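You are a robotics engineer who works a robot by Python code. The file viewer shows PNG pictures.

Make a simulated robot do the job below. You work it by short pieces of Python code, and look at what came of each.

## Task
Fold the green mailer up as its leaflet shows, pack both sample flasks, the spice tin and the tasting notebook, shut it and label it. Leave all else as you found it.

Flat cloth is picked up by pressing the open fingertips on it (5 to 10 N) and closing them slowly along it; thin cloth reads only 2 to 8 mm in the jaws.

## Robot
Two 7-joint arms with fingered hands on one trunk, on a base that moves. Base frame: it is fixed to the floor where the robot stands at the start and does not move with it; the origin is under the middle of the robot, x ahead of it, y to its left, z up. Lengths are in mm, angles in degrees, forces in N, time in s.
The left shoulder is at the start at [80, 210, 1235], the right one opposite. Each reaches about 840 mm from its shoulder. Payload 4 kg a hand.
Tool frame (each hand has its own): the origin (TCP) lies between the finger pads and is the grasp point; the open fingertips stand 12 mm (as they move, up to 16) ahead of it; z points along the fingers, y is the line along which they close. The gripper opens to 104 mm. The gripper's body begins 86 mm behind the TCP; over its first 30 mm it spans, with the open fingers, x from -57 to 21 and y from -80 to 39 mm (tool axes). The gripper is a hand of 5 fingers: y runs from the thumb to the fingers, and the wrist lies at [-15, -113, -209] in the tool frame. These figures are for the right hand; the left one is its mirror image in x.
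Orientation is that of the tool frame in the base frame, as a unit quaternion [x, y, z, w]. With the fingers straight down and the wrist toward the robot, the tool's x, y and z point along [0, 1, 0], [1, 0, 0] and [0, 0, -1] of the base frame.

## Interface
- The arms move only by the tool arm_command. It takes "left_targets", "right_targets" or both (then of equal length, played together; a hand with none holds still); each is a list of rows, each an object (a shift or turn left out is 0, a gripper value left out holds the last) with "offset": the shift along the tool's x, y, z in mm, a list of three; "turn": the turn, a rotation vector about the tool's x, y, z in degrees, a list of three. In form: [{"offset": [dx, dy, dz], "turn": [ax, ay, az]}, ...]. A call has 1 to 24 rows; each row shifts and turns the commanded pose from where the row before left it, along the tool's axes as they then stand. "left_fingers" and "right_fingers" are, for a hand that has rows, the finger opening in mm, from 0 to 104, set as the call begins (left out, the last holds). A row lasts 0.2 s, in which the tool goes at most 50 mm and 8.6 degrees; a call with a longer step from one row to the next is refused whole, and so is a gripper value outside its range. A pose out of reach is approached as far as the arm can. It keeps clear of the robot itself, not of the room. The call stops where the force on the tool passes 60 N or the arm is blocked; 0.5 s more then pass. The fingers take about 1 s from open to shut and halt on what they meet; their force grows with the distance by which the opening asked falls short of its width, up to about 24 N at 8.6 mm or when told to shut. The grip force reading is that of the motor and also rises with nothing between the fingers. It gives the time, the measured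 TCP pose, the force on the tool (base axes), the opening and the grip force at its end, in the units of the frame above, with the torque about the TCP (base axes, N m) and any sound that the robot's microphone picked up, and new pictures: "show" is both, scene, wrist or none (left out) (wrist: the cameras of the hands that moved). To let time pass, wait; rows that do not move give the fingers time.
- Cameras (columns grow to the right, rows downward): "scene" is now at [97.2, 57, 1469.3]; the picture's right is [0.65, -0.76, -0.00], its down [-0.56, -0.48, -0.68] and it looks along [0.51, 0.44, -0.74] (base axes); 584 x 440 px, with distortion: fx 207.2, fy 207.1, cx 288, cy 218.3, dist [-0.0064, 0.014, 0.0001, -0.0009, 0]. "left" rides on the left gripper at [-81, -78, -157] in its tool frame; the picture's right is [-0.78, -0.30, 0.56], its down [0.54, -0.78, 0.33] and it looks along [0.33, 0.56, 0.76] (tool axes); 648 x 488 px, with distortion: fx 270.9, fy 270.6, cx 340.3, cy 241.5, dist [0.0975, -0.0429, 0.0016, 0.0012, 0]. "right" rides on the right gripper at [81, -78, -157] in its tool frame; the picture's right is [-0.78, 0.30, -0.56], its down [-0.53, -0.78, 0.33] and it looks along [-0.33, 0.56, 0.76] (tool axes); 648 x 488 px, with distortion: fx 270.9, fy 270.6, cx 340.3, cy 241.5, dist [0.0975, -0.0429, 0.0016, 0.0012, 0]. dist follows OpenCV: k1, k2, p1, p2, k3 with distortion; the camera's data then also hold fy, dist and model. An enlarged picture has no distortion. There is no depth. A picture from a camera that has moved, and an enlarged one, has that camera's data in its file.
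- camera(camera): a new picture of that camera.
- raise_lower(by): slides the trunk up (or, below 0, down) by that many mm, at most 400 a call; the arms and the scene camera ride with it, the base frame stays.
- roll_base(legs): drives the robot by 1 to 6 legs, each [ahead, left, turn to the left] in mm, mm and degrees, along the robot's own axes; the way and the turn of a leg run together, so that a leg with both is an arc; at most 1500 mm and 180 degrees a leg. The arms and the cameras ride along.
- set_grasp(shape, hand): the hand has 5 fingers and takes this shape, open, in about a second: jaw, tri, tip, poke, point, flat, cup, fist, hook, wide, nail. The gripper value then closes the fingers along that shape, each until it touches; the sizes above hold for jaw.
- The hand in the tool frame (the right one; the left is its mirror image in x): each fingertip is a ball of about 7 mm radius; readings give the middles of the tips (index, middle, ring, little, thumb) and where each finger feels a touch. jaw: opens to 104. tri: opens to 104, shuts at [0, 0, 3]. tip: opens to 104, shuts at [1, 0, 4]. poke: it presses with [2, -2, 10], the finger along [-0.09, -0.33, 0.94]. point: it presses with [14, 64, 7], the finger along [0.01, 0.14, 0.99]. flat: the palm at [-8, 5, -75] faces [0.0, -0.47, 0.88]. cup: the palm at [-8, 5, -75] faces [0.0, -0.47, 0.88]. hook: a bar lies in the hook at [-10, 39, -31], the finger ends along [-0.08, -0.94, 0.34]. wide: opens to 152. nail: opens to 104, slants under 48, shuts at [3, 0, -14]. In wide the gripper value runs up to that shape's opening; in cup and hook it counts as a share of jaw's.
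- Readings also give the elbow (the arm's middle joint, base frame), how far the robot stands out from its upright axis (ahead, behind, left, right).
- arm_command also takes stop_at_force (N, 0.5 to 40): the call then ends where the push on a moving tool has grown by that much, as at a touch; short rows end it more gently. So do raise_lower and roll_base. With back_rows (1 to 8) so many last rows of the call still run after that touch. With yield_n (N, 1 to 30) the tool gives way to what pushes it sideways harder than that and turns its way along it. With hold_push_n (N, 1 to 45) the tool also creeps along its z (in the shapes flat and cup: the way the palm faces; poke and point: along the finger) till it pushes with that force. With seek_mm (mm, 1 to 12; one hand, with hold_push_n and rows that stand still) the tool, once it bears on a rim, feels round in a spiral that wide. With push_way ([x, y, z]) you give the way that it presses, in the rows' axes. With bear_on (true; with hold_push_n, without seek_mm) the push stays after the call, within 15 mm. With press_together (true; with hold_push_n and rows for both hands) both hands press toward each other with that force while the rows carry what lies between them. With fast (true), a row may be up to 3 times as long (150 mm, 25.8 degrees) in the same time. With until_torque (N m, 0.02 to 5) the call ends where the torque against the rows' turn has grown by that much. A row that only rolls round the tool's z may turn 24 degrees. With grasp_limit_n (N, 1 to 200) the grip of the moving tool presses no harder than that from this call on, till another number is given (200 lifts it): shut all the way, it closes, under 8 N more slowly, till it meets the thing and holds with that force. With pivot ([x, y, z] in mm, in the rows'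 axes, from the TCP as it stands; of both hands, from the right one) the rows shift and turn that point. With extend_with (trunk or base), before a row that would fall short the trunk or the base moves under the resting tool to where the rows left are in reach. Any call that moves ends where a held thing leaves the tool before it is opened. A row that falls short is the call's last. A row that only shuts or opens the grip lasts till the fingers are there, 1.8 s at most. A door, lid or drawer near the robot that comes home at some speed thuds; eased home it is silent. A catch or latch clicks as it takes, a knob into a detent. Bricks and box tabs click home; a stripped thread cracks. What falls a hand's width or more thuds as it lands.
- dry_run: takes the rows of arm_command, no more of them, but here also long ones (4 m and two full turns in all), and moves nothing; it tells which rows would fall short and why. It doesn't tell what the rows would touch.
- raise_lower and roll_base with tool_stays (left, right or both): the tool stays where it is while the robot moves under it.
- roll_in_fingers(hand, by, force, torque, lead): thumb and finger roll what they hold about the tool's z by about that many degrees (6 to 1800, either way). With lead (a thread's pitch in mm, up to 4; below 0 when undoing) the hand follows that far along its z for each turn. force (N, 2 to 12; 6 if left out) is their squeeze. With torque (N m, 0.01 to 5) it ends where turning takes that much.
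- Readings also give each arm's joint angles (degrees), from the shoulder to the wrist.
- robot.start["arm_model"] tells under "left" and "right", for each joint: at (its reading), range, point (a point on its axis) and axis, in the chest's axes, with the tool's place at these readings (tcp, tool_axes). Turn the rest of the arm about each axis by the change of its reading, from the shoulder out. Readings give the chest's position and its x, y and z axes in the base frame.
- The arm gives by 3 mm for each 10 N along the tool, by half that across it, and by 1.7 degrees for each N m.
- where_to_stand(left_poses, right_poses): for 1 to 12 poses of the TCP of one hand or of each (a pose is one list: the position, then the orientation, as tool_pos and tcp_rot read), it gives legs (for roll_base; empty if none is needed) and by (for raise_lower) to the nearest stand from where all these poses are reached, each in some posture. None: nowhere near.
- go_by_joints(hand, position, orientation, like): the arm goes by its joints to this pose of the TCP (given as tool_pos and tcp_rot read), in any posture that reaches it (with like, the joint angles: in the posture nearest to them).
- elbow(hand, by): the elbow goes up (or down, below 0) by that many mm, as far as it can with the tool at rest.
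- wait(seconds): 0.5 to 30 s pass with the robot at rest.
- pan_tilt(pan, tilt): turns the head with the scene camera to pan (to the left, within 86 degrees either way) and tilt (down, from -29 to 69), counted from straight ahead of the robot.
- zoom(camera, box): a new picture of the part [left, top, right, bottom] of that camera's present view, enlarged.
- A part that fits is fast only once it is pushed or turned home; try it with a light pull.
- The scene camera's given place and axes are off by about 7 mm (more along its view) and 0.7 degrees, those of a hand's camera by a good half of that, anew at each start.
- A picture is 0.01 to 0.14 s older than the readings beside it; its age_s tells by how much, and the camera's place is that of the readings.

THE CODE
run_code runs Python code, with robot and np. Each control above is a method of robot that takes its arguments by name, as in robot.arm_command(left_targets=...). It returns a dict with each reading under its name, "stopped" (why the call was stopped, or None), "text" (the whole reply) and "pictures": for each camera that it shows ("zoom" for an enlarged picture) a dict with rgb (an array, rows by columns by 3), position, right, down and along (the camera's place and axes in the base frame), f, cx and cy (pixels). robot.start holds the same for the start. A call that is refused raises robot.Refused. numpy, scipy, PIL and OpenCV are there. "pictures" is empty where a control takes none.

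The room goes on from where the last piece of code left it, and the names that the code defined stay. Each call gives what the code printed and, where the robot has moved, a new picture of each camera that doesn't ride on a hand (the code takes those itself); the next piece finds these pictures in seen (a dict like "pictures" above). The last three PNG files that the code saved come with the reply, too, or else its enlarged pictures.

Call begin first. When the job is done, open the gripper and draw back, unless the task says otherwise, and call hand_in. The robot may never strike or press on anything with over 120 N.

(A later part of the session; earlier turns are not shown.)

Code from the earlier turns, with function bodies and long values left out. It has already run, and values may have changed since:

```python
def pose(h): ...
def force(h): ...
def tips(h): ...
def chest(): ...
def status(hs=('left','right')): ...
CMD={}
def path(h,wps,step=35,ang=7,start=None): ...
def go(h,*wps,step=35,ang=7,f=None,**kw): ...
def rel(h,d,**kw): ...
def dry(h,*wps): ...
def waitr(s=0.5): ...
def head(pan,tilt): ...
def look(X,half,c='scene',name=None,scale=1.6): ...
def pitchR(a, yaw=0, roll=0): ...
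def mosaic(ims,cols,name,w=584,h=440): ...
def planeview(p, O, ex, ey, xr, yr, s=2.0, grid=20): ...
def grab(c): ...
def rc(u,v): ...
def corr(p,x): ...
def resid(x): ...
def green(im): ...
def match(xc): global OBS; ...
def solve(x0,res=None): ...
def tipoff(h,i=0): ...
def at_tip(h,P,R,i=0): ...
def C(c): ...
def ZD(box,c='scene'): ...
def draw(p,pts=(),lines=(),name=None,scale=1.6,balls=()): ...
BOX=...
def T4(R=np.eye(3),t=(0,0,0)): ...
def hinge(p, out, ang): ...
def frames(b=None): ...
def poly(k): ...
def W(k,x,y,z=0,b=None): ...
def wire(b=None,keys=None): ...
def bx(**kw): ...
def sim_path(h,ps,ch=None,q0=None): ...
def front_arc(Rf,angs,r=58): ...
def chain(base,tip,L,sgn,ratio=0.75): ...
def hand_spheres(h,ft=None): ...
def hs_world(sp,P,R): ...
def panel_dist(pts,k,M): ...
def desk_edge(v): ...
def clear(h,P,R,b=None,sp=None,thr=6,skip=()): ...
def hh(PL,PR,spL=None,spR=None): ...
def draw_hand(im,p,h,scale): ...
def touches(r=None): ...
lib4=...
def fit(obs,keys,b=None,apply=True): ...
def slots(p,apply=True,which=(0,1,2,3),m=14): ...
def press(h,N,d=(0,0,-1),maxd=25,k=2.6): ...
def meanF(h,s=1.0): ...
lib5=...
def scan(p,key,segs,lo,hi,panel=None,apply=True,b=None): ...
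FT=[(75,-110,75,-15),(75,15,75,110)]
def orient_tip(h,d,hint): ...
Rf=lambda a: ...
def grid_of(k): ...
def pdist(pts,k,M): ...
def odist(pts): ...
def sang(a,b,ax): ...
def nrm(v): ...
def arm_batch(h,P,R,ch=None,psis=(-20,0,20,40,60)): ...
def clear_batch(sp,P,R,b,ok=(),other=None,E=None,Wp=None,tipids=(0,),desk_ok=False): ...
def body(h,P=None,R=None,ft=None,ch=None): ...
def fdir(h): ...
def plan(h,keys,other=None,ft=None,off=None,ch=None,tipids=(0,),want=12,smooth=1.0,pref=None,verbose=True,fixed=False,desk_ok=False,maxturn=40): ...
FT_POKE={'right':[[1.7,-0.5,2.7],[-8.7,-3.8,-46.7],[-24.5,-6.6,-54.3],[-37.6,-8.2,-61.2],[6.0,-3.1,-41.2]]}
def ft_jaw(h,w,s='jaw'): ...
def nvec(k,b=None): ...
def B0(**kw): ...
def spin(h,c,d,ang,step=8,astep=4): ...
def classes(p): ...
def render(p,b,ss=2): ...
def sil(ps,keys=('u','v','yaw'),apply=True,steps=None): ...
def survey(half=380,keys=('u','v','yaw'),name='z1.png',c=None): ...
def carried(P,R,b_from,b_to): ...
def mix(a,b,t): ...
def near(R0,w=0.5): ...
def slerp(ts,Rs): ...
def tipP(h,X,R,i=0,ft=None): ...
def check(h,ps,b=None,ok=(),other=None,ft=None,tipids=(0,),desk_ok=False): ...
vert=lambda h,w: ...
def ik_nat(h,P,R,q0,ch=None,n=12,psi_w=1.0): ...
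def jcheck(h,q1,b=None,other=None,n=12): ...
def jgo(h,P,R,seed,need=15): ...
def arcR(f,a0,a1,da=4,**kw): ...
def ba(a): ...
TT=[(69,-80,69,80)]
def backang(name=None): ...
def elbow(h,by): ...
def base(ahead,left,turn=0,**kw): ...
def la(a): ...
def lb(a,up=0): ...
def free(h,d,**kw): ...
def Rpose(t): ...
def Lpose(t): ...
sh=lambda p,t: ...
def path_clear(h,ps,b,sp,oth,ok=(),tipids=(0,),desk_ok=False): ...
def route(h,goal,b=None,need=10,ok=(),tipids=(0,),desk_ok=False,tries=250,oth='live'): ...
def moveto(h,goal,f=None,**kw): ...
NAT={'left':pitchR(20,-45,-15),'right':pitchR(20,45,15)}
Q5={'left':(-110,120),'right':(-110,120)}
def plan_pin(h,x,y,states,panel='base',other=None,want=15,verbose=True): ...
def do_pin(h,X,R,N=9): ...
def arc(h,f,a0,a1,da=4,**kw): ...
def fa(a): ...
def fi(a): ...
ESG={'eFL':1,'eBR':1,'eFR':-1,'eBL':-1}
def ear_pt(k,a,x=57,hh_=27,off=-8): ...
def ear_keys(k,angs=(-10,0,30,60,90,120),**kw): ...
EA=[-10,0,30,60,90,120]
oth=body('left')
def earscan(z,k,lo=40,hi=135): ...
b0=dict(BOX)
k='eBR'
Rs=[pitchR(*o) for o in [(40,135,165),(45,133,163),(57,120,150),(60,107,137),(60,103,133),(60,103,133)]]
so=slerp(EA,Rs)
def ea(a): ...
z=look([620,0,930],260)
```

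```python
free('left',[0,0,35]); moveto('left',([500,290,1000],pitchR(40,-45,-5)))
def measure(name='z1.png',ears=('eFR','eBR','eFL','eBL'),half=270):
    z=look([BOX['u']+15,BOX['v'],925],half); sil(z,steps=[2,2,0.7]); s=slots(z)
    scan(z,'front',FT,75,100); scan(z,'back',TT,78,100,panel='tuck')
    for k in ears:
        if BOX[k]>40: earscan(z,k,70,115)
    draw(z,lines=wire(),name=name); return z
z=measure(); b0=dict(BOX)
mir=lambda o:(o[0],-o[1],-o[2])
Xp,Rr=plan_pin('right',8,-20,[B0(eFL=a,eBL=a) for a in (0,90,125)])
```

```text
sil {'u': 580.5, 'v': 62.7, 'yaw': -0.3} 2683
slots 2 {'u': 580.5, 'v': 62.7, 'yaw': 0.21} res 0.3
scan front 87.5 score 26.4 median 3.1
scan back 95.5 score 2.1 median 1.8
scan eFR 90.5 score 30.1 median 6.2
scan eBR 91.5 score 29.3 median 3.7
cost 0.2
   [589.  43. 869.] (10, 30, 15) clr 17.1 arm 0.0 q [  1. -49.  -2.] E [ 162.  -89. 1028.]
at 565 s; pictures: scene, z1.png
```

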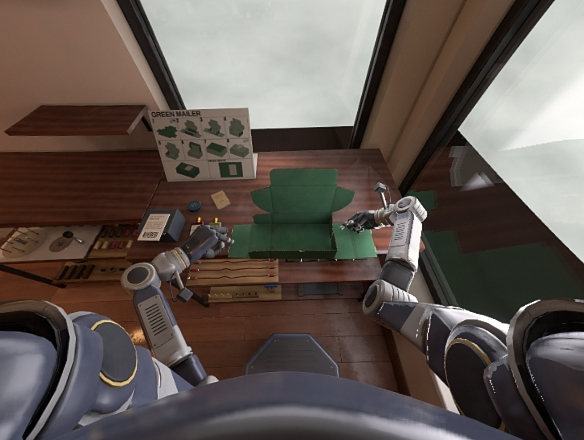

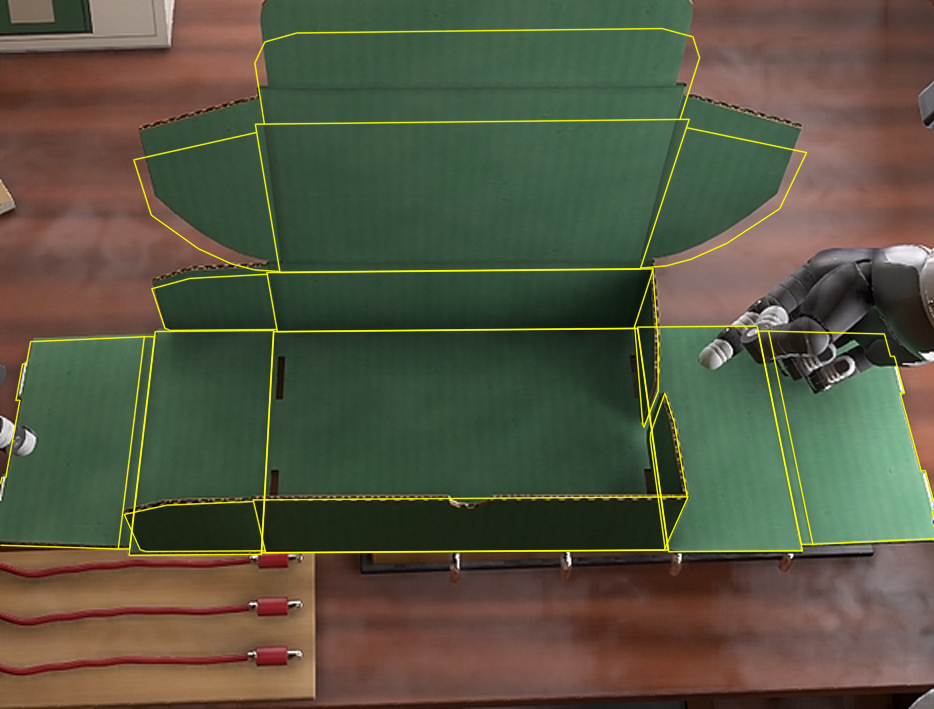

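```python
s=lib5[lib5.index('def scan('):lib5.index('FT=[')].replace("if apply: BOX","if sc[i]<9: print('   (not found)'); return None\n    if apply: BOX"); exec(s)
def measure(name='z1.png',ears=('eFR','eBR','eFL','eBL'),half=300):
    z=look([BOX['u']+30,BOX['v'],960],half); sil(z,steps=[2,2,0.7]); s=slots(z)
    scan(z,'front',FT,75,100); scan(z,'back',TT,78,100,panel='tuck')
    for k in ears:
        if BOX[k]>40: earscan(z,k,70,115)
    draw(z,lines=wire(),name=name); return z
BOX['back']=89; z=measure(); b0=dict(BOX)
do_pin('right',Xp,Rr,10)
k='eFL'; Rs=[pitchR(*mir(o)) for o in [(50,45,5),(52,45,5),(55,48,18),(50,60,32),(50,75,45),(50,90,60)]]; so=slerp(EA,Rs)
def ea(a): return tipP('left',ear_pt(k,a,x=59,hh_=36),so(a))
print([hh(ea(a),pose('right')) for a in EA]); check('left',[ea(a) for a in EA[:1]],other=body('right'))
moveto('left',ea(-12)); status()
r=arc('left',ea,-12,90,da=5,stop_at_force=8); print(force('left'))
r=arc('left',ea,90,120,da=5,stop_at_force=8); waitr(4); arc('left',ea,120,62,da=4); BOX[k]=90
z=measure()
```

```text
sil {'u': 579.5, 'v': 62.5, 'yaw': -0.4} 4698
slots 2 {'u': 581.0, 'v': 62.7, 'yaw': 0.2} res 0.3
scan front 87.0 score 26.3 median 3.3
scan back 89.5 score 15.8 median 1.7
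scan eFR 90.5 score 29.6 median 6.1
scan eBR 91.5 score 27.2 median 3.7
  STOPPED: stopped in row 8 (right hand): the force on the tool changed by as much as was asked; the commanded pose now lies on the row's line, as far along as the tool got
press right 9.6 [591.4  41.4 872.2] [590.7  42.3 866.9]
[(140, 10, 23), (144, 10, 23), (152, 10, 23), (149, 10, 23), (128, 0, 10), (99, 0, 14)]
check left min clr 9.4 at 0 of 1 ik err 0.0 q end [  36.  -16.   -4.   82.   93.  -74. -110.] elbow v min 257.0
L p [482.9 239.2 895.3] z [0.54, -0.54, -0.65] y [0.52, -0.39, 0.76] F [ 0.3 -0.1  0.4] w 0.0 g 0.0 poke q [36, -16, -3, 82, 92, -74, -110] elb [  82.  256. 1045.]
R p [591.1  41.3 872.1] z [0.17, 0.09, -0.98] y [0.95, 0.25, 0.18] F [-2.7 -0.4  9.7] w 0.0 g 0.0 poke q [-14, 4, -3, 88, 1, -44, 2] elb [ 165. -107. 1027.]
[ 0.7  1.2 -0.4]
sil {'u': 580.5, 'v': 62.2, 'yaw': -0.5} 9502
slots 3 {'u': 578.7, 'v': 71.0, 'yaw': -4.99} res 6.8
scan front 86.0 score 10.5 median 7.7
scan back 89.0 score 8.7 median 2.0
   (not found)
scan eFR 78.0 score 14.9 median 9.6
scan eBR 84.5 score 21.2 median 8.0
scan eFL 103.0 score 10.7 median 1.7
at 592 s; pictures: scene, z1.png
```

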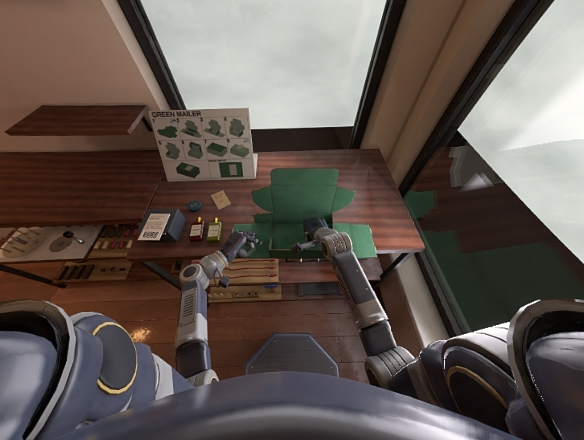

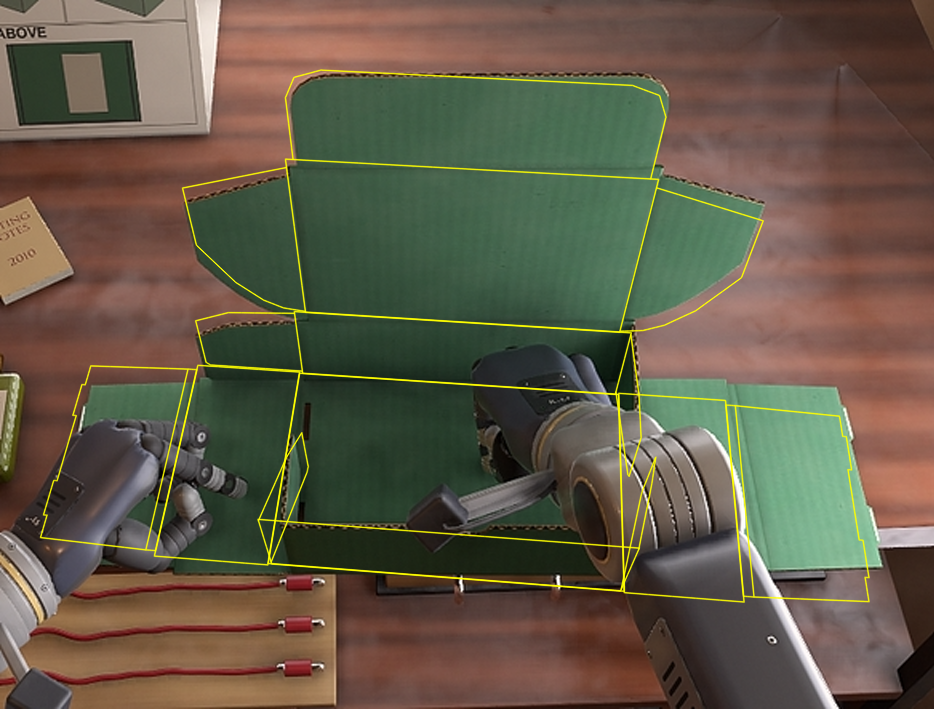

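```python
s=lib4[lib4.index('def slots('):lib4.index('def press(')].replace("if mx>0.7:","if mx>0.85 and 0<min(loc) and max(loc)<6*m:").replace("    if apply: BOX.update(out)","    if np.abs(A@R2.T+t-Bq).max()>1.3 or np.abs(A[:,1]).sum()==abs(A[:,1].sum()): print('   (not used)'); return None\n    if apply: BOX.update(out)").replace("m=14","m=7"); exec(s)
BOX.update(b0); BOX['eFL']=90
z=look([590,150,900],190); slots(z); scan(z,'front',[(75,-110,75,-60)],78,98); earscan(z,'eFL',75,110); b0=dict(BOX)
k='eBL'; Rs=[pitchR(*mir(o)) for o in [(40,135,165),(45,133,163),(57,120,150),(60,107,137),(60,103,133),(60,103,133)]]; so=slerp(EA,Rs)
def ea(a): return tipP('left',ear_pt(k,a,x=61,hh_=36),so(a))
print([hh(ea(a),pose('right')) for a in EA]); print(path_clear('left',[ea(a) for a in EA[:1]],BOX,hand_spheres('left'),body('right')))
moveto('left',ea(-12)); status(['left'])
r=arc('left',ea,-12,60,da=4,stop_at_force=8); print(force('left'))
r=arc('left',ea,60,119,da=5,stop_at_force=8); waitr(3); arc('left',ea,119,62,da=4); BOX[k]=90
free('right',[0,0,30]); moveto('right',([520,-170,1000],pitchR(35,45,10)))
z=measure()
```

```text
slots: only [((41, 112), (42.0, 111.0), 0.99)]
scan front 88.0 score 25.2 median 6.0
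scan eFL 89.5 score 28.9 median 4.5
[(183, 14, 10), (184, 0, 10), (172, 0, 10), (150, 0, 10), (120, 0, 10), (89, 0, 10)]
(array([9.4]), array([0.5]))
L p [679.6 239.1 896.5] z [-0.46, -0.45, -0.76] y [0.7, 0.34, -0.62] F [ 0.1 -0.1 -0.6] w 0.0 g 0.1 poke q [6, 51, -20, 36, 24, -82, 38] elb [ 386.  346. 1125.]
[0.4 0.8 0. ]
sil {'u': 580.8, 'v': 61.6, 'yaw': -0.6} 4662
slots 2 {'u': 581.5, 'v': 62.3, 'yaw': -0.26} res 0.7
scan front 87.0 score 26.9 median 3.5
scan back 90.0 score 14.7 median 1.6
scan eFR 90.5 score 29.8 median 6.5
scan eBR 91.0 score 28.6 median 4.1
scan eFL 89.5 score 27.7 median 5.2
scan eBL 88.5 score 23.8 median 5.4
at 614 s; pictures: scene, z1.png
```

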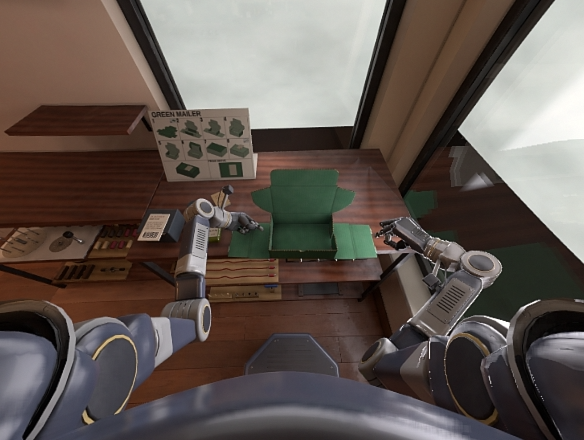

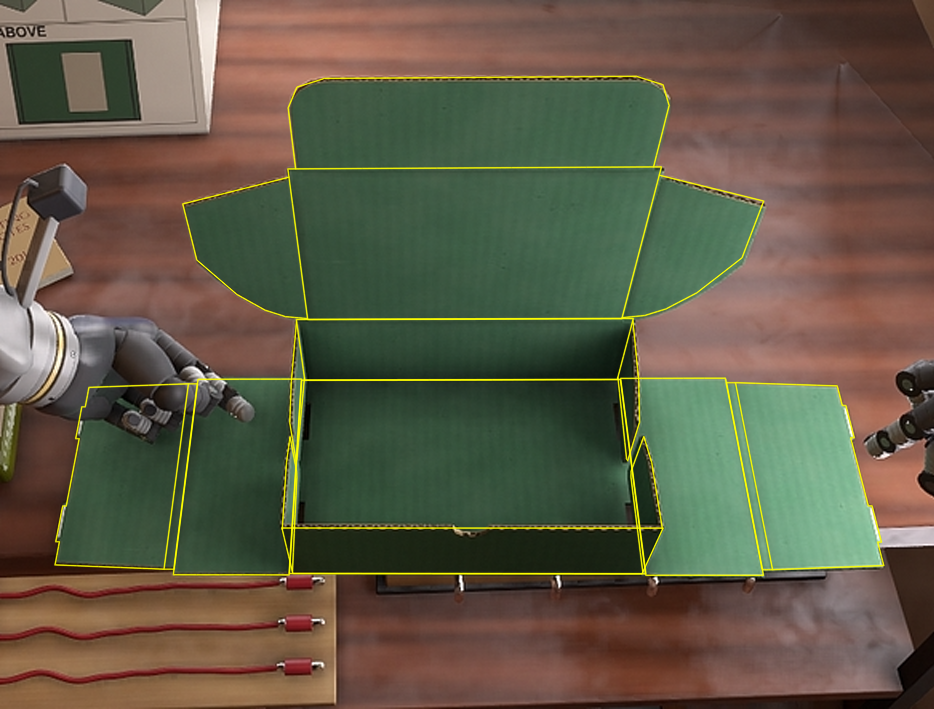

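```python
b0=dict(BOX)
Xp,Rl=plan_pin('left',-5,15,[B0(sR=90,b1R=a,b2R=a) for a in (0,30,45,60)])
oth=body('left',*tipP('left',Xp,Rl),FT_POKE['left'])
SA=[-12,0,15,35,60,90]
def side_pt(S,a):
    s=-1 if S=='R' else 1
    return W('s'+S,66,s*np.interp(a,[0,35,60],[64,62,58]),-8,B0(**{'s'+S:a}))
c0,Rch=chest()
for dz in (0,-100):
    keys=[(side_pt('R',a),B0(sR=max(a,0)),('sR','b1R'),nvec('sR',B0(sR=a))) for a in SA]
    Rs=plan('right',keys,other=oth,ft=FT_POKE['right'],q5=Q5['right'],want=7,ch=(c0+[0,0,dz],Rch))
```

```text
cost 0.2
   [577.  77. 869.] (10, -60, -15) clr 17.1 arm 0.0 q [ 23. -56. -36.] E [ 203.  282. 1032.]
cost 7.5
   [ 517. -118.  838.] (110, 0, -135) clr 13.0 arm 0.9 q [120. -53.  87.] E [  72.  -98. 1044.]
   [ 517. -121.  852.] (110, 0, -135) clr 5.2 arm 0.9 q [117. -53.  91.] E [  65.  -95. 1046.]
   [ 518. -121.  869.] (110, 15, -150) clr 6.1 arm 0.5 q [ 99. -60.  92.] E [  72.  -94. 1044.]
   [ 519. -114.  891.] (110, 30, -165) clr 7.2 arm 0.4 q [ 89. -67.  87.] E [  82.  -99. 1041.]
   [523. -95. 913.] (110, 45, -180) clr 11.2 arm 0.3 q [ 84. -71.  77.] E [  95. -106. 1037.]
   [523. -63. 926.] (100, 45, -180) clr 2.1 arm 0.3 q [ 69. -66.  93.] E [  75.  -98. 1043.]
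cost 7.5
   [ 517. -118.  838.] (110, 60, 120) clr 7.9 arm 0.5 q [111. -64.   7.] E [  91. -104.  938.]
   [ 517. -121.  852.] (110, 60, 120) clr 4.1 arm 0.5 q [109. -64.   9.] E [  87. -102.  939.]
   [ 518. -121.  869.] (110, 60, 135) clr 4.3 arm 0.3 q [ 96. -68.  35.] E [  88. -102.  939.]
   [ 519. -114.  891.] (110, 60, 135) clr 7.3 arm 0.3 q [ 94. -67.  39.] E [ 82. -98. 941.]
   [523. -95. 913.] (100, 60, 135) clr 9.7 arm 0.2 q [ 79. -64.  51.] E [ 71. -92. 944.]
   [523. -63. 926.] (100, 60, 135) clr 2.1 arm 0.1 q [ 76. -59.  55.] E [ 58. -89. 949.]
at 614 s; pictures: none, as the robot has not moved
```

```python
Xp,Rl=plan_pin('left',-12,-35,[B0(sR=a) for a in (0,90)])
do_pin('left',Xp,Rl,12)
Rs=[pitchR(*o) for o in [(110,15,-150),(110,15,-150),(110,20,-155),(110,30,-165),(106,45,180),(98,52,172)]]; so=slerp(SA,Rs)
def sa(a): return tipP('right',W('sR',66,-62,-8,B0(sR=a)),so(a))
print([(a,clear('right',*sa(a),b=B0(sR=max(a,0)),thr=4)) for a in SA])
moveto('right',sa(-13)); status()
z=look([540,-110,880],170,name='z2.png')
```

```text
cost 0.1
   [569.  27. 869.] (20, -60, 0) clr 16.2 arm 0.1 q [ 43. -51. -60.] E [ 207.  279. 1033.]
  STOPPED: stopped in row 7 (left hand): the force on the tool changed by as much as was asked; the commanded pose now lies on the row's line, as far along as the tool got
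press left 14.3 [571.5  29.6 871.3] [571.4  27.3 865.3]
[(-12, {}), (0, {('sR', 0): 0.6, ('sR', 14): 3.7, ('b1R', 14): 3.1, ('b2R', 14): 2.7}), (15, {('sR', 0): 0.7, ('b2R', 14): 3.5}), (35, {('sR', 0): 0.6}), (60, {('sR', 0): 0.5}), (90, {('eFR', 0): 2.9, ('sR', 0): 0.3})]
   route: right hand would fall short: row 1, 2 (row 1: joint 7 at its end (1 is at the shoulder); short by 82.0 mm and 75.0 degrees; another posture of the arm
   route: right hand would fall short: row 2, 3 (row 2: joint 7 at its end (1 is at the shoulder); short by 116.0 mm and 69.0 degrees; another posture of the ar
   route: right hand would fall short: row 1, 2 (row 1: joint 7 at its end (1 is at the shoulder); short by 107.0 mm and 78.0 degrees; another posture of the ar
   route: right hand would fall short: row 1, 2 (row 1: joint 7 at its end (1 is at the shoulder); short by 88.0 mm and 76.0 degrees; another posture of the arm
   route: right hand would fall short: row 1, 2 (row 1: joint 7 at its end (1 is at the shoulder); short by 110.0 mm and 78.0 degrees; another posture of the ar
   route: right hand would fall short: row 2, 3 (row 2: joint 7 at its end (1 is at the shoulder); short by 82.0 mm and 74.0 degrees; another posture of the arm
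NO ROUTE; least shortfall 0.0
Traceback (most recent call last):
  File "code92", line 7, in <module>
    moveto('right',sa(-13)); status()
    ~~~~~~^^^^^^^^^^^^^^^^^
RuntimeError: no route
at 625 s; pictures: scene
```

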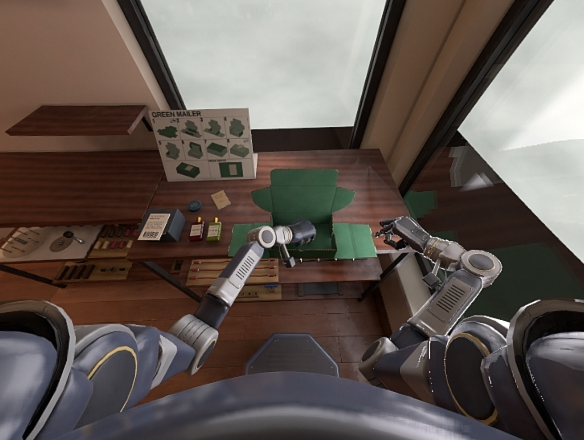

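```python
w=[([490,-170,990],pitchR(65,55,100)),([455,-150,930],pitchR(95,40,170))]
print(dry('right',*w,([470,-130,850],so(0)),sa(-13),sa(60))[:200]); check('right',path('right',w),other=body('left'))
go('right',*w,quiet=True); status(['right'])
moveto('right',sa(-13)); status(['right'])
z=look([540,-110,880],170,name='z2.png')
```

```text
every row is in reach
right fingertips at the last pose, as now bent (base frame): [[519.0, 93.0, 913.0], [488.0, 53.0, 903.0], [470.0, 51.0, 903.0], [457.0, 52.0, 903.0], [504.0, 52.0, 904.0]]
check right min clr 61.5 at 0 of 25 ik err 0.3 q end [ 22. -21.  23.  99.  68. -75.  76.] elbow v min -96.0
R p [ 454.2 -149.3  929.7] z [0.76, 0.64, 0.09] y [0.18, -0.07, -0.98] F [ 0.  -0.9  1.1] w 0.0 g 0.1 poke q [23, -20, 23, 99, 68, -76, 75] elb [  58.  -49. 1052.]
R p [ 514.2 -115.2  835.3] z [0.9, 0.25, 0.34] y [0.15, 0.56, -0.81] F [-0.4 -0.2  0.4] w 0.0 g 0.1 poke q [27, -10, 9, 61, 94, -67, 82] elb [ 108.  -69. 1036.]
at 637 s; pictures: scene, z2.png
```

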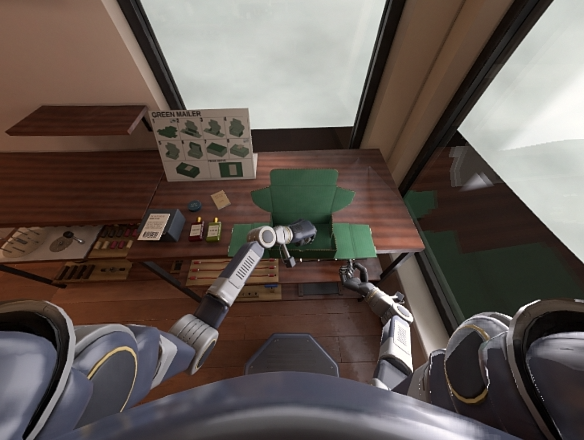

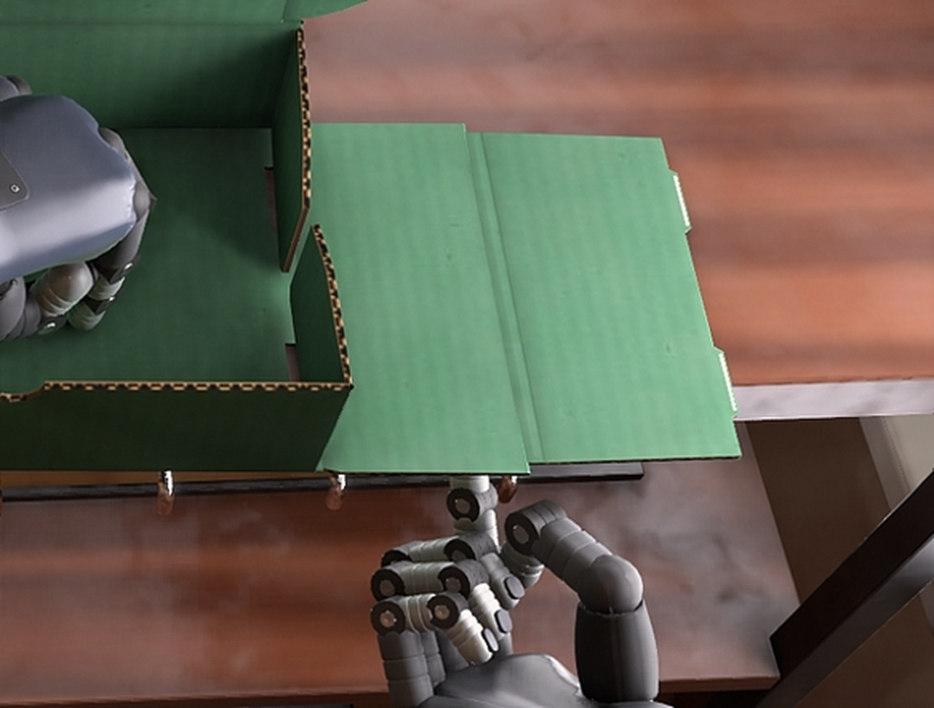

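```python
r=arc('right',sa,-13,45,da=4,stop_at_force=10); print(meanF('right',0.6),force('left'),tips('right')[0],sa(45)[0])
BOX['sR']=43; z=look([580,-50,920],230); sil(z,('u','v','yaw','sR'),steps=[2,2,1,5]); draw(z,lines=wire(),name='z1.png');
```

```text
[ 0.8 -0.9 -1.8] [-2.6 -1.4 14.3] [ 517.5 -107.1  899.2] [ 515.7 -107.5  899.9]
sil {'u': 581.3, 'v': 63.1, 'yaw': -1.2, 'sR': 45.4} 3272
at 641 s; pictures: scene, z1.png
```

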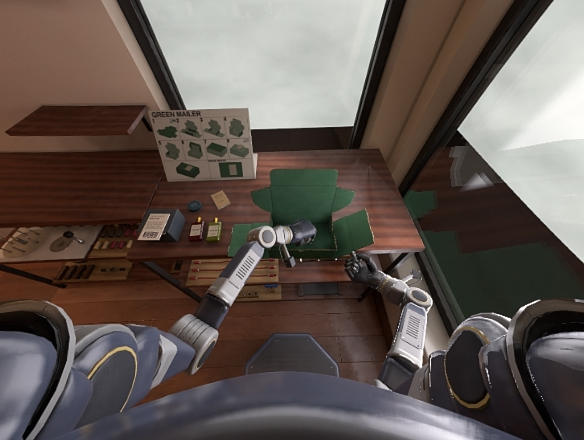

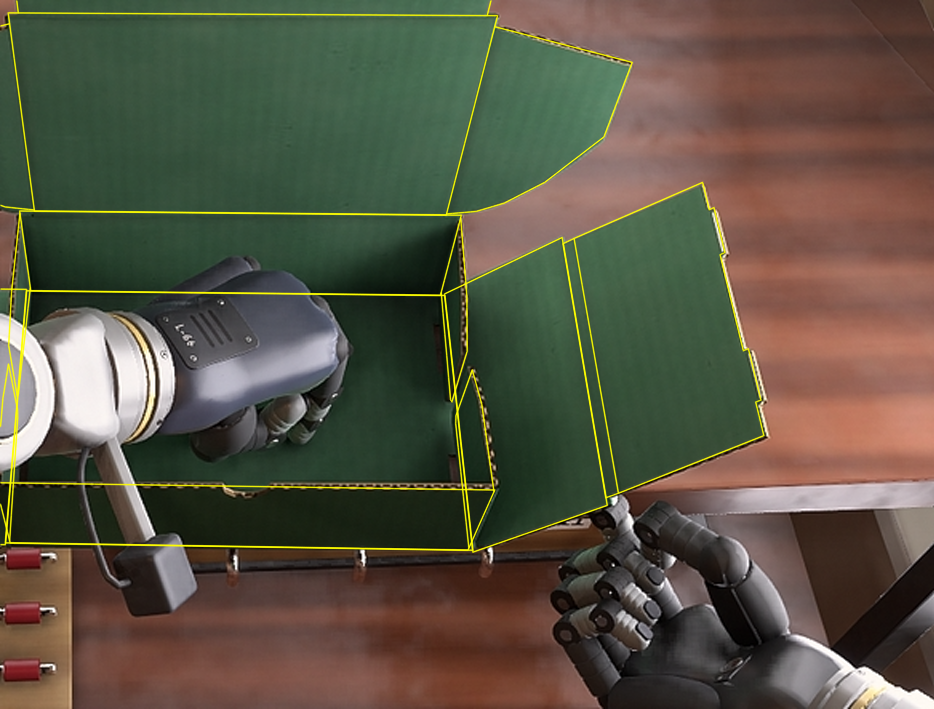

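```python
b0.update(u=BOX['u'],v=BOX['v'],yaw=-0.8)
so=slerp([45,65,90],[CMD['right'][1],pitchR(98,55,170),pitchR(85,68,160)])
def sa(a): return tipP('right',W('sR',np.interp(a,[45,80],[66,62]),np.interp(a,[45,85],[-62,-20]),-8,B0(sR=a)),so(a))
print([(a,clear('right',*sa(a),b=B0(sR=max(a,0)),thr=4)) for a in (55,70,90)])
r=arc('right',sa,45,78,da=3,stop_at_force=8); print(meanF('right',0.5))
BOX['sR']=78; z=look([580,-40,940],200); sil(z,('sR',)); draw(z,lines=wire(),name='z2.png')
r=arc('right',sa,78,90,da=2,stop_at_force=6); print(meanF('right',0.5)); status()
BOX['sR']=89; z=look([580,-40,940],200); scan(z,'sR',[(73.5,-24,73.5,24),(73.5,-70,73.5,-56)],75,100,panel='b2R'); draw(z,lines=wire(),name='z1.png');
```

```text
[(55, {('sR', 0): 0.5}), (70, {('sR', 0): 0.5}), (90, {('eFR', 0): 3.2, ('sR', 0): 0.3})]
[ 0.2 -2.  -0.4]
sil {'sR': 80.0} 4558
[-0.3 -4.2  1.8]
L p [571.1  28.5 871.7] z [0.18, -0.3, -0.94] y [0.47, -0.81, 0.35] F [-1.4 -0.9 14.5] w 0.0 g 0.0 poke q [2, 15, -30, 72, 52, -42, -56] elb [ 227.  327. 1036.]
R p [556.4 -65.2 922.5] z [0.37, 0.92, -0.08] y [0.29, -0.2, -0.94] F [-0.3 -4.2  1.8] w 0.0 g 0.1 poke q [16, 3, 9, 86, 50, -80, 71] elb [ 163. -100. 1028.]
scan sR 98.5 score 10.5 median 3.8
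at 647 s; pictures: scene, z2.png, z1.png
```

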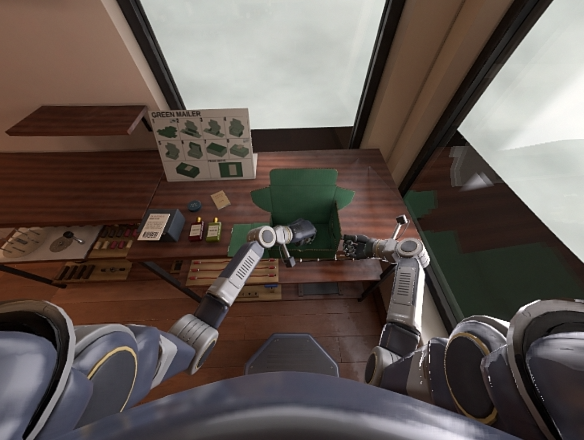

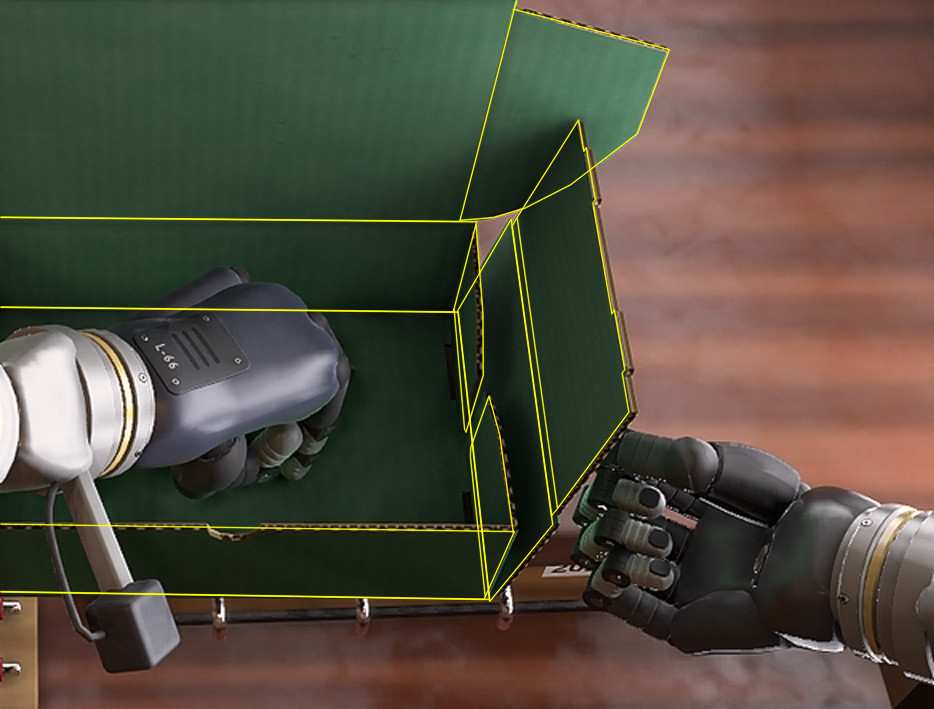

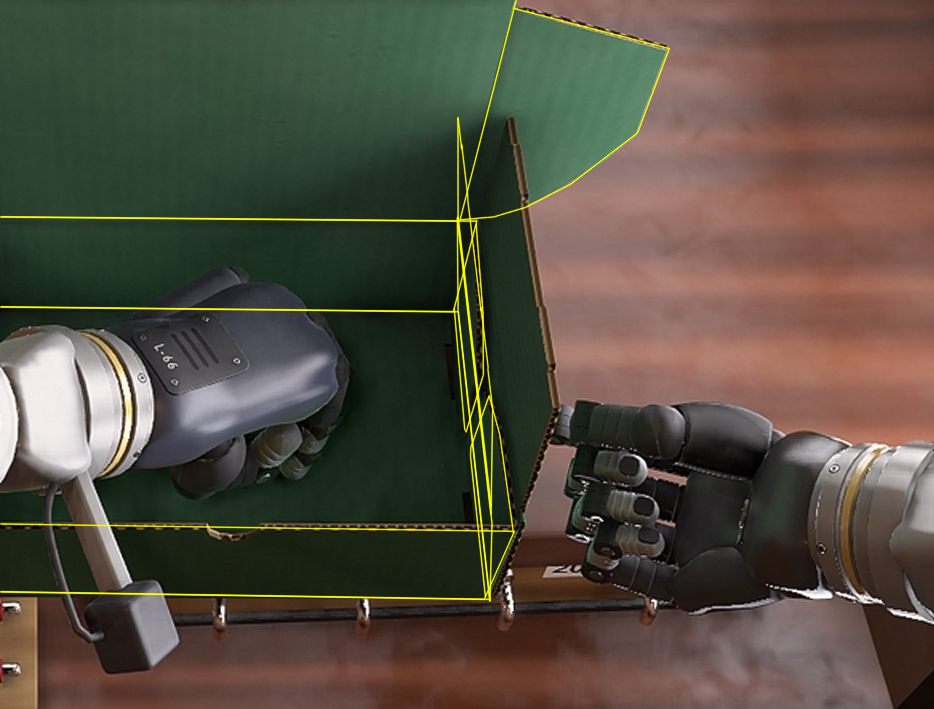

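```python
BOX['sR']=90
print(meanF('right',10),meanF('right',10),meanF('right',10))
arc('right',sa,90,55,da=3); rel('right',[-10,-25,0],quiet=True)
BOX['sR']=72; z=look([580,-40,940],230); sil(z,('sR',)); draw(z,lines=wire(),name='z1.png');
```

```text
[-0.8 -4.1  0.3] [ 0.1 -4.4  0. ] [-0.4 -1.4  1.1]
sil {'sR': 71.0} 5444
at 682 s; pictures: scene, z1.png
```

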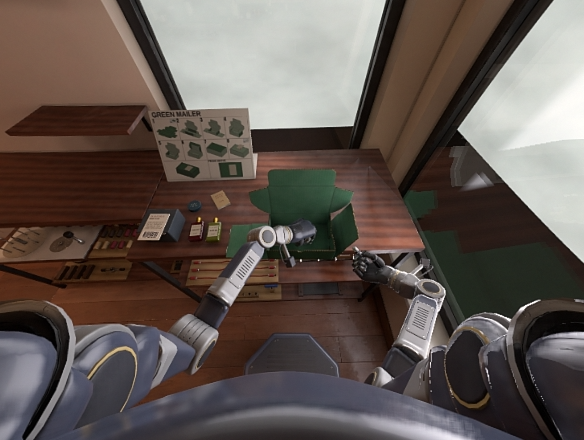

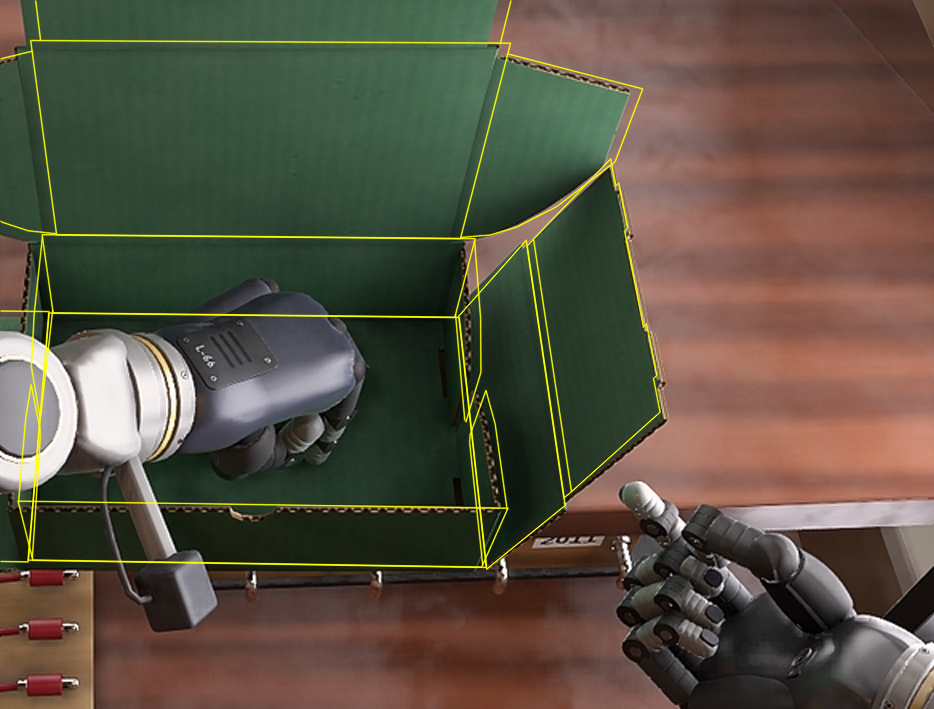

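```python
BOX['v']+=5; BOX['sR']=67
free('left',[0,0,35]); moveto('left',([490,290,1000],pitchR(35,-45,-10)))
go('right',([490,-170,990],pitchR(65,55,100)),([490,-170,1010],pitchR(30,40,25)),quiet=True); status()
z=look([BOX['u']+30,BOX['v'],960],300); sil(z,('u','v','yaw','sR'),steps=[2,2,1,3]); z=measure(); b0=dict(BOX)
Xp,Rr=plan_pin('right',-12,35,[B0(sL=a) for a in (0,90)])
```

```text
L p [ 491.2  288.6 1002. ] z [0.4, -0.4, -0.82] y [0.69, -0.45, 0.56] F [-0.4 -0.3 -0.6] w 0.0 g 0.1 poke q [33, -12, 2, 112, 69, -78, -70] elb [  96.  271. 1042.]
R p [ 490.9 -169.2 1009.9] z [0.38, 0.32, -0.87] y [0.87, 0.19, 0.45] F [0.3 0.1 0.4] w 0.0 g 0.1 poke q [18, -8, 27, 114, 63, -78, -52] elb [ 115.  -77. 1034.]
sil {'u': 577.7, 'v': 68.1, 'yaw': -0.5, 'sR': 69.1} 3286
sil {'u': 577.9, 'v': 68.0, 'yaw': -0.5} 3296
slots 2 {'u': 578.2, 'v': 68.6, 'yaw': -0.16} res 0.5
scan front 87.0 score 26.5 median 3.5
scan back 90.0 score 13.1 median 1.5
scan eFR 90.0 score 28.0 median 3.1
scan eBR 91.0 score 24.7 median 5.6
scan eFL 89.5 score 27.4 median 4.7
scan eBL 88.5 score 22.7 median 5.1
cost 0.2
   [566. 104. 869.] (10, 60, 15) clr 17.1 arm 0.0 q [ 26. -58. -39.] E [ 189.  -83. 1028.]
at 693 s; pictures: scene, z1.png
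```

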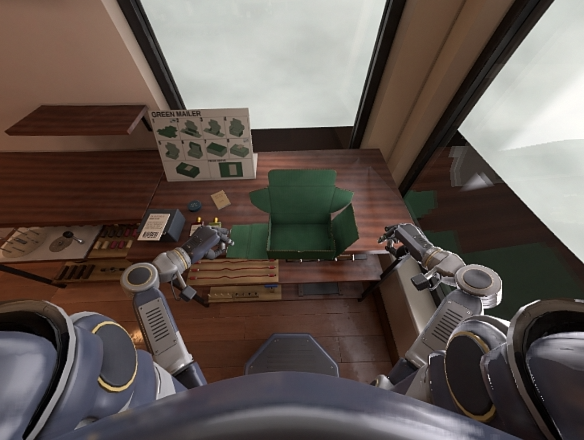

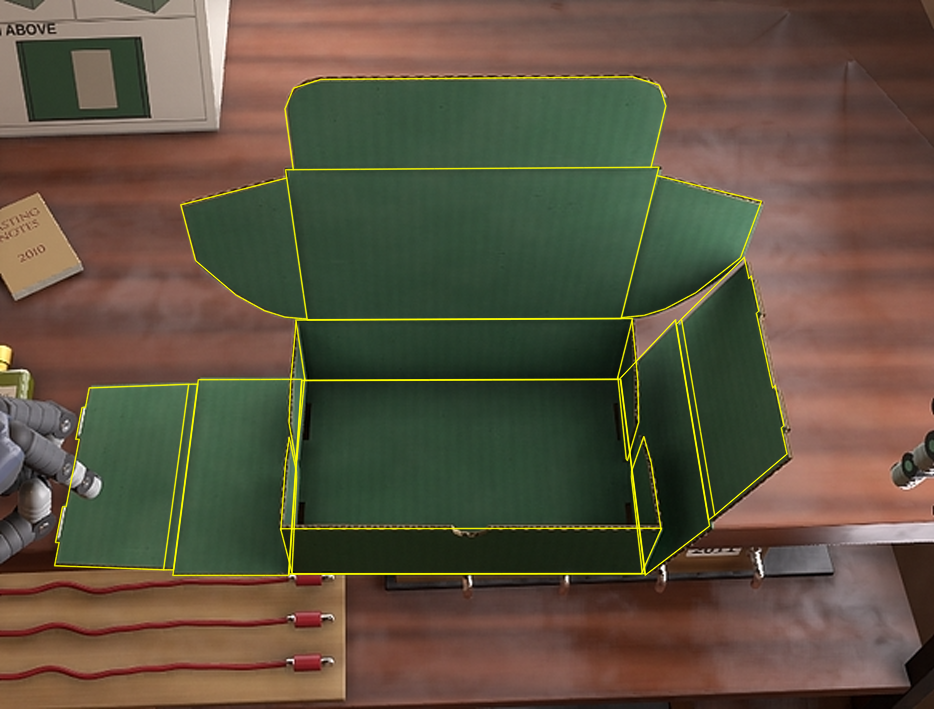

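```python
do_pin('right',Xp,Rr,12)
Rs=[pitchR(*mir(o)) for o in [(110,15,-150),(110,15,-150),(110,20,-155),(110,30,-165),(106,45,180),(98,52,172)]]; so=slerp(SA,Rs)
def sa(a): return tipP('left',W('sL',66,65,-8,B0(sL=a)),so(a))
print([(a,clear('left',*sa(a),b=B0(sL=max(a,0)),thr=6)) for a in SA[:4]])
w=[([485,295,990],pitchR(*mir((65,55,100)))),([450,280,930],pitchR(*mir((95,40,170))))]
print(dry('left',*w,([470,265,850],so(0)),sa(-13),sa(60))[:60]); check('left',path('left',w),other=body('right'))
go('left',*w,quiet=True); moveto('left',sa(-13)); status(['left'])
r=arc('left',sa,-13,45,da=4,stop_at_force=10); print(meanF('left',0.6),force('right'),tips('left')[0],sa(45)[0])
BOX['sL']=44; z=look([580,170,920],230); sil(z,('u','v','yaw','sL'),steps=[2,2,1,5]); draw(z,lines=wire(),name='z1.png');
```

```text
STOPPED: stopped in row 7 (right hand): the force on the tool changed by as much as was asked; the commanded pose now lies on the row's line, as far along as the tool got
press right 11.3 [566.3 105.8 873.2] [566.4 105.5 865.5]
[(-12, {('desk', 0): 4.9}), (0, {('sL', 0): 2.5, ('sL', 14): 4.6, ('b1L', 14): 5.9, ('b2L', 14): 5.9, ('desk', 0): 4.8}), (15, {('sL', 0): 2.5}), (35, {('sL', 0): 2.5})]
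every row is in reach
left fingertips at the last pose, as n
check left min clr 71.0 at 24 of 25 ik err 0.3 q end [ 56. -31.  -8. 105.  57. -75.  69.] elbow v min 173.0
L p [509.6 247.3 838.4] z [0.91, -0.25, 0.34] y [0.15, -0.56, -0.81] F [-3.5  0.4 -2.2] w 0.0 g 0.0 poke q [32, -17, -9, 66, 101, -55, 78] elb [  72.  263. 1050.]
[-0.2  0.7 -1.8] [-1.6 -0.7  9.9] [515.3 238.8 902.4] [510.6 238.9 899.9]
sil {'u': 576.8, 'v': 65.7, 'yaw': -0.4, 'sL': 44.9} 16519
at 717 s; pictures: scene, z1.png
```

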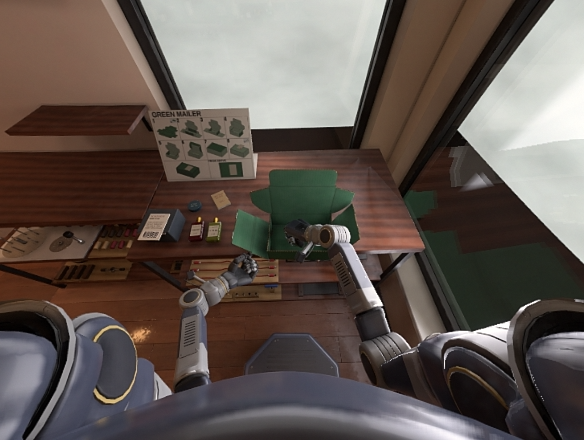

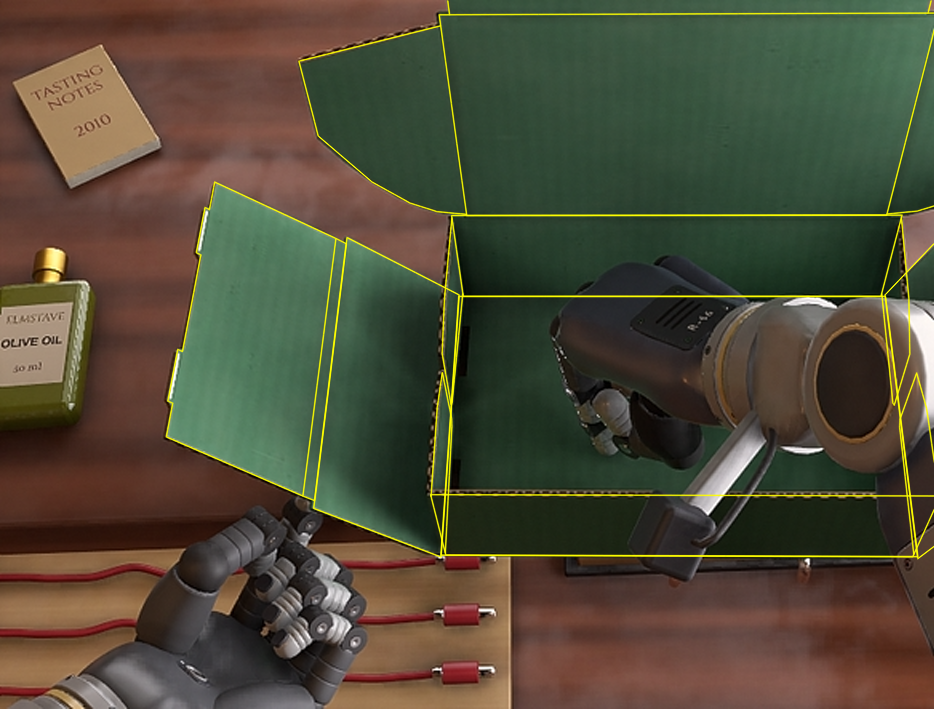

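```python
b0.update(u=BOX['u'],v=BOX['v']+0.7,yaw=-0.3)
so=slerp([45,65,90],[CMD['left'][1],pitchR(*mir((98,55,170))),pitchR(*mir((85,68,160)))])
def sa(a): return tipP('left',W('sL',np.interp(a,[45,80],[66,62]),np.interp(a,[45,85],[63,15]),-8,B0(sL=a)),so(a))
print([(a,clear('left',*sa(a),b=B0(sL=a),thr=4)) for a in (55,70,90)],path_clear('left',[sa(a) for a in (45,60,75,90)],B0(sL=0),hand_spheres('left'),body('right'),ok=('sL','eFL'))[0])
r=arc('left',sa,45,80,da=3,stop_at_force=8); print(meanF('left',0.5))
r=arc('left',sa,80,88.5,da=2,stop_at_force=6); print(meanF('left',4))
z=look([580,170,940],200,name='z2.png')
arc('left',sa,88.5,52,da=4); rel('left',[-10,25,0],quiet=True)
free('right',[0,0,30])
BOX['sL']=62; z=look([BOX['u']+30,BOX['v']+30,960],300); sil(z,('u','v','yaw','sL'),steps=[2,2,1,4]); draw(z,lines=wire(),name='z1.png');
```

```text
[(55, {('sL', 0): 0.1}), (70, {('sL', 0): 0.1}), (90, {('eFL', 0): 1.8, ('sL', 0): -0.0})] [-2.5 -2.2  8.4 13.6]
[0.2 1.9 0. ]
[-0.2  1.1 -0.1]
sil {'u': 576.4, 'v': 65.8, 'yaw': -0.7, 'sL': 64.1} 13543
at 731 s; pictures: scene, z2.png, z1.png
```

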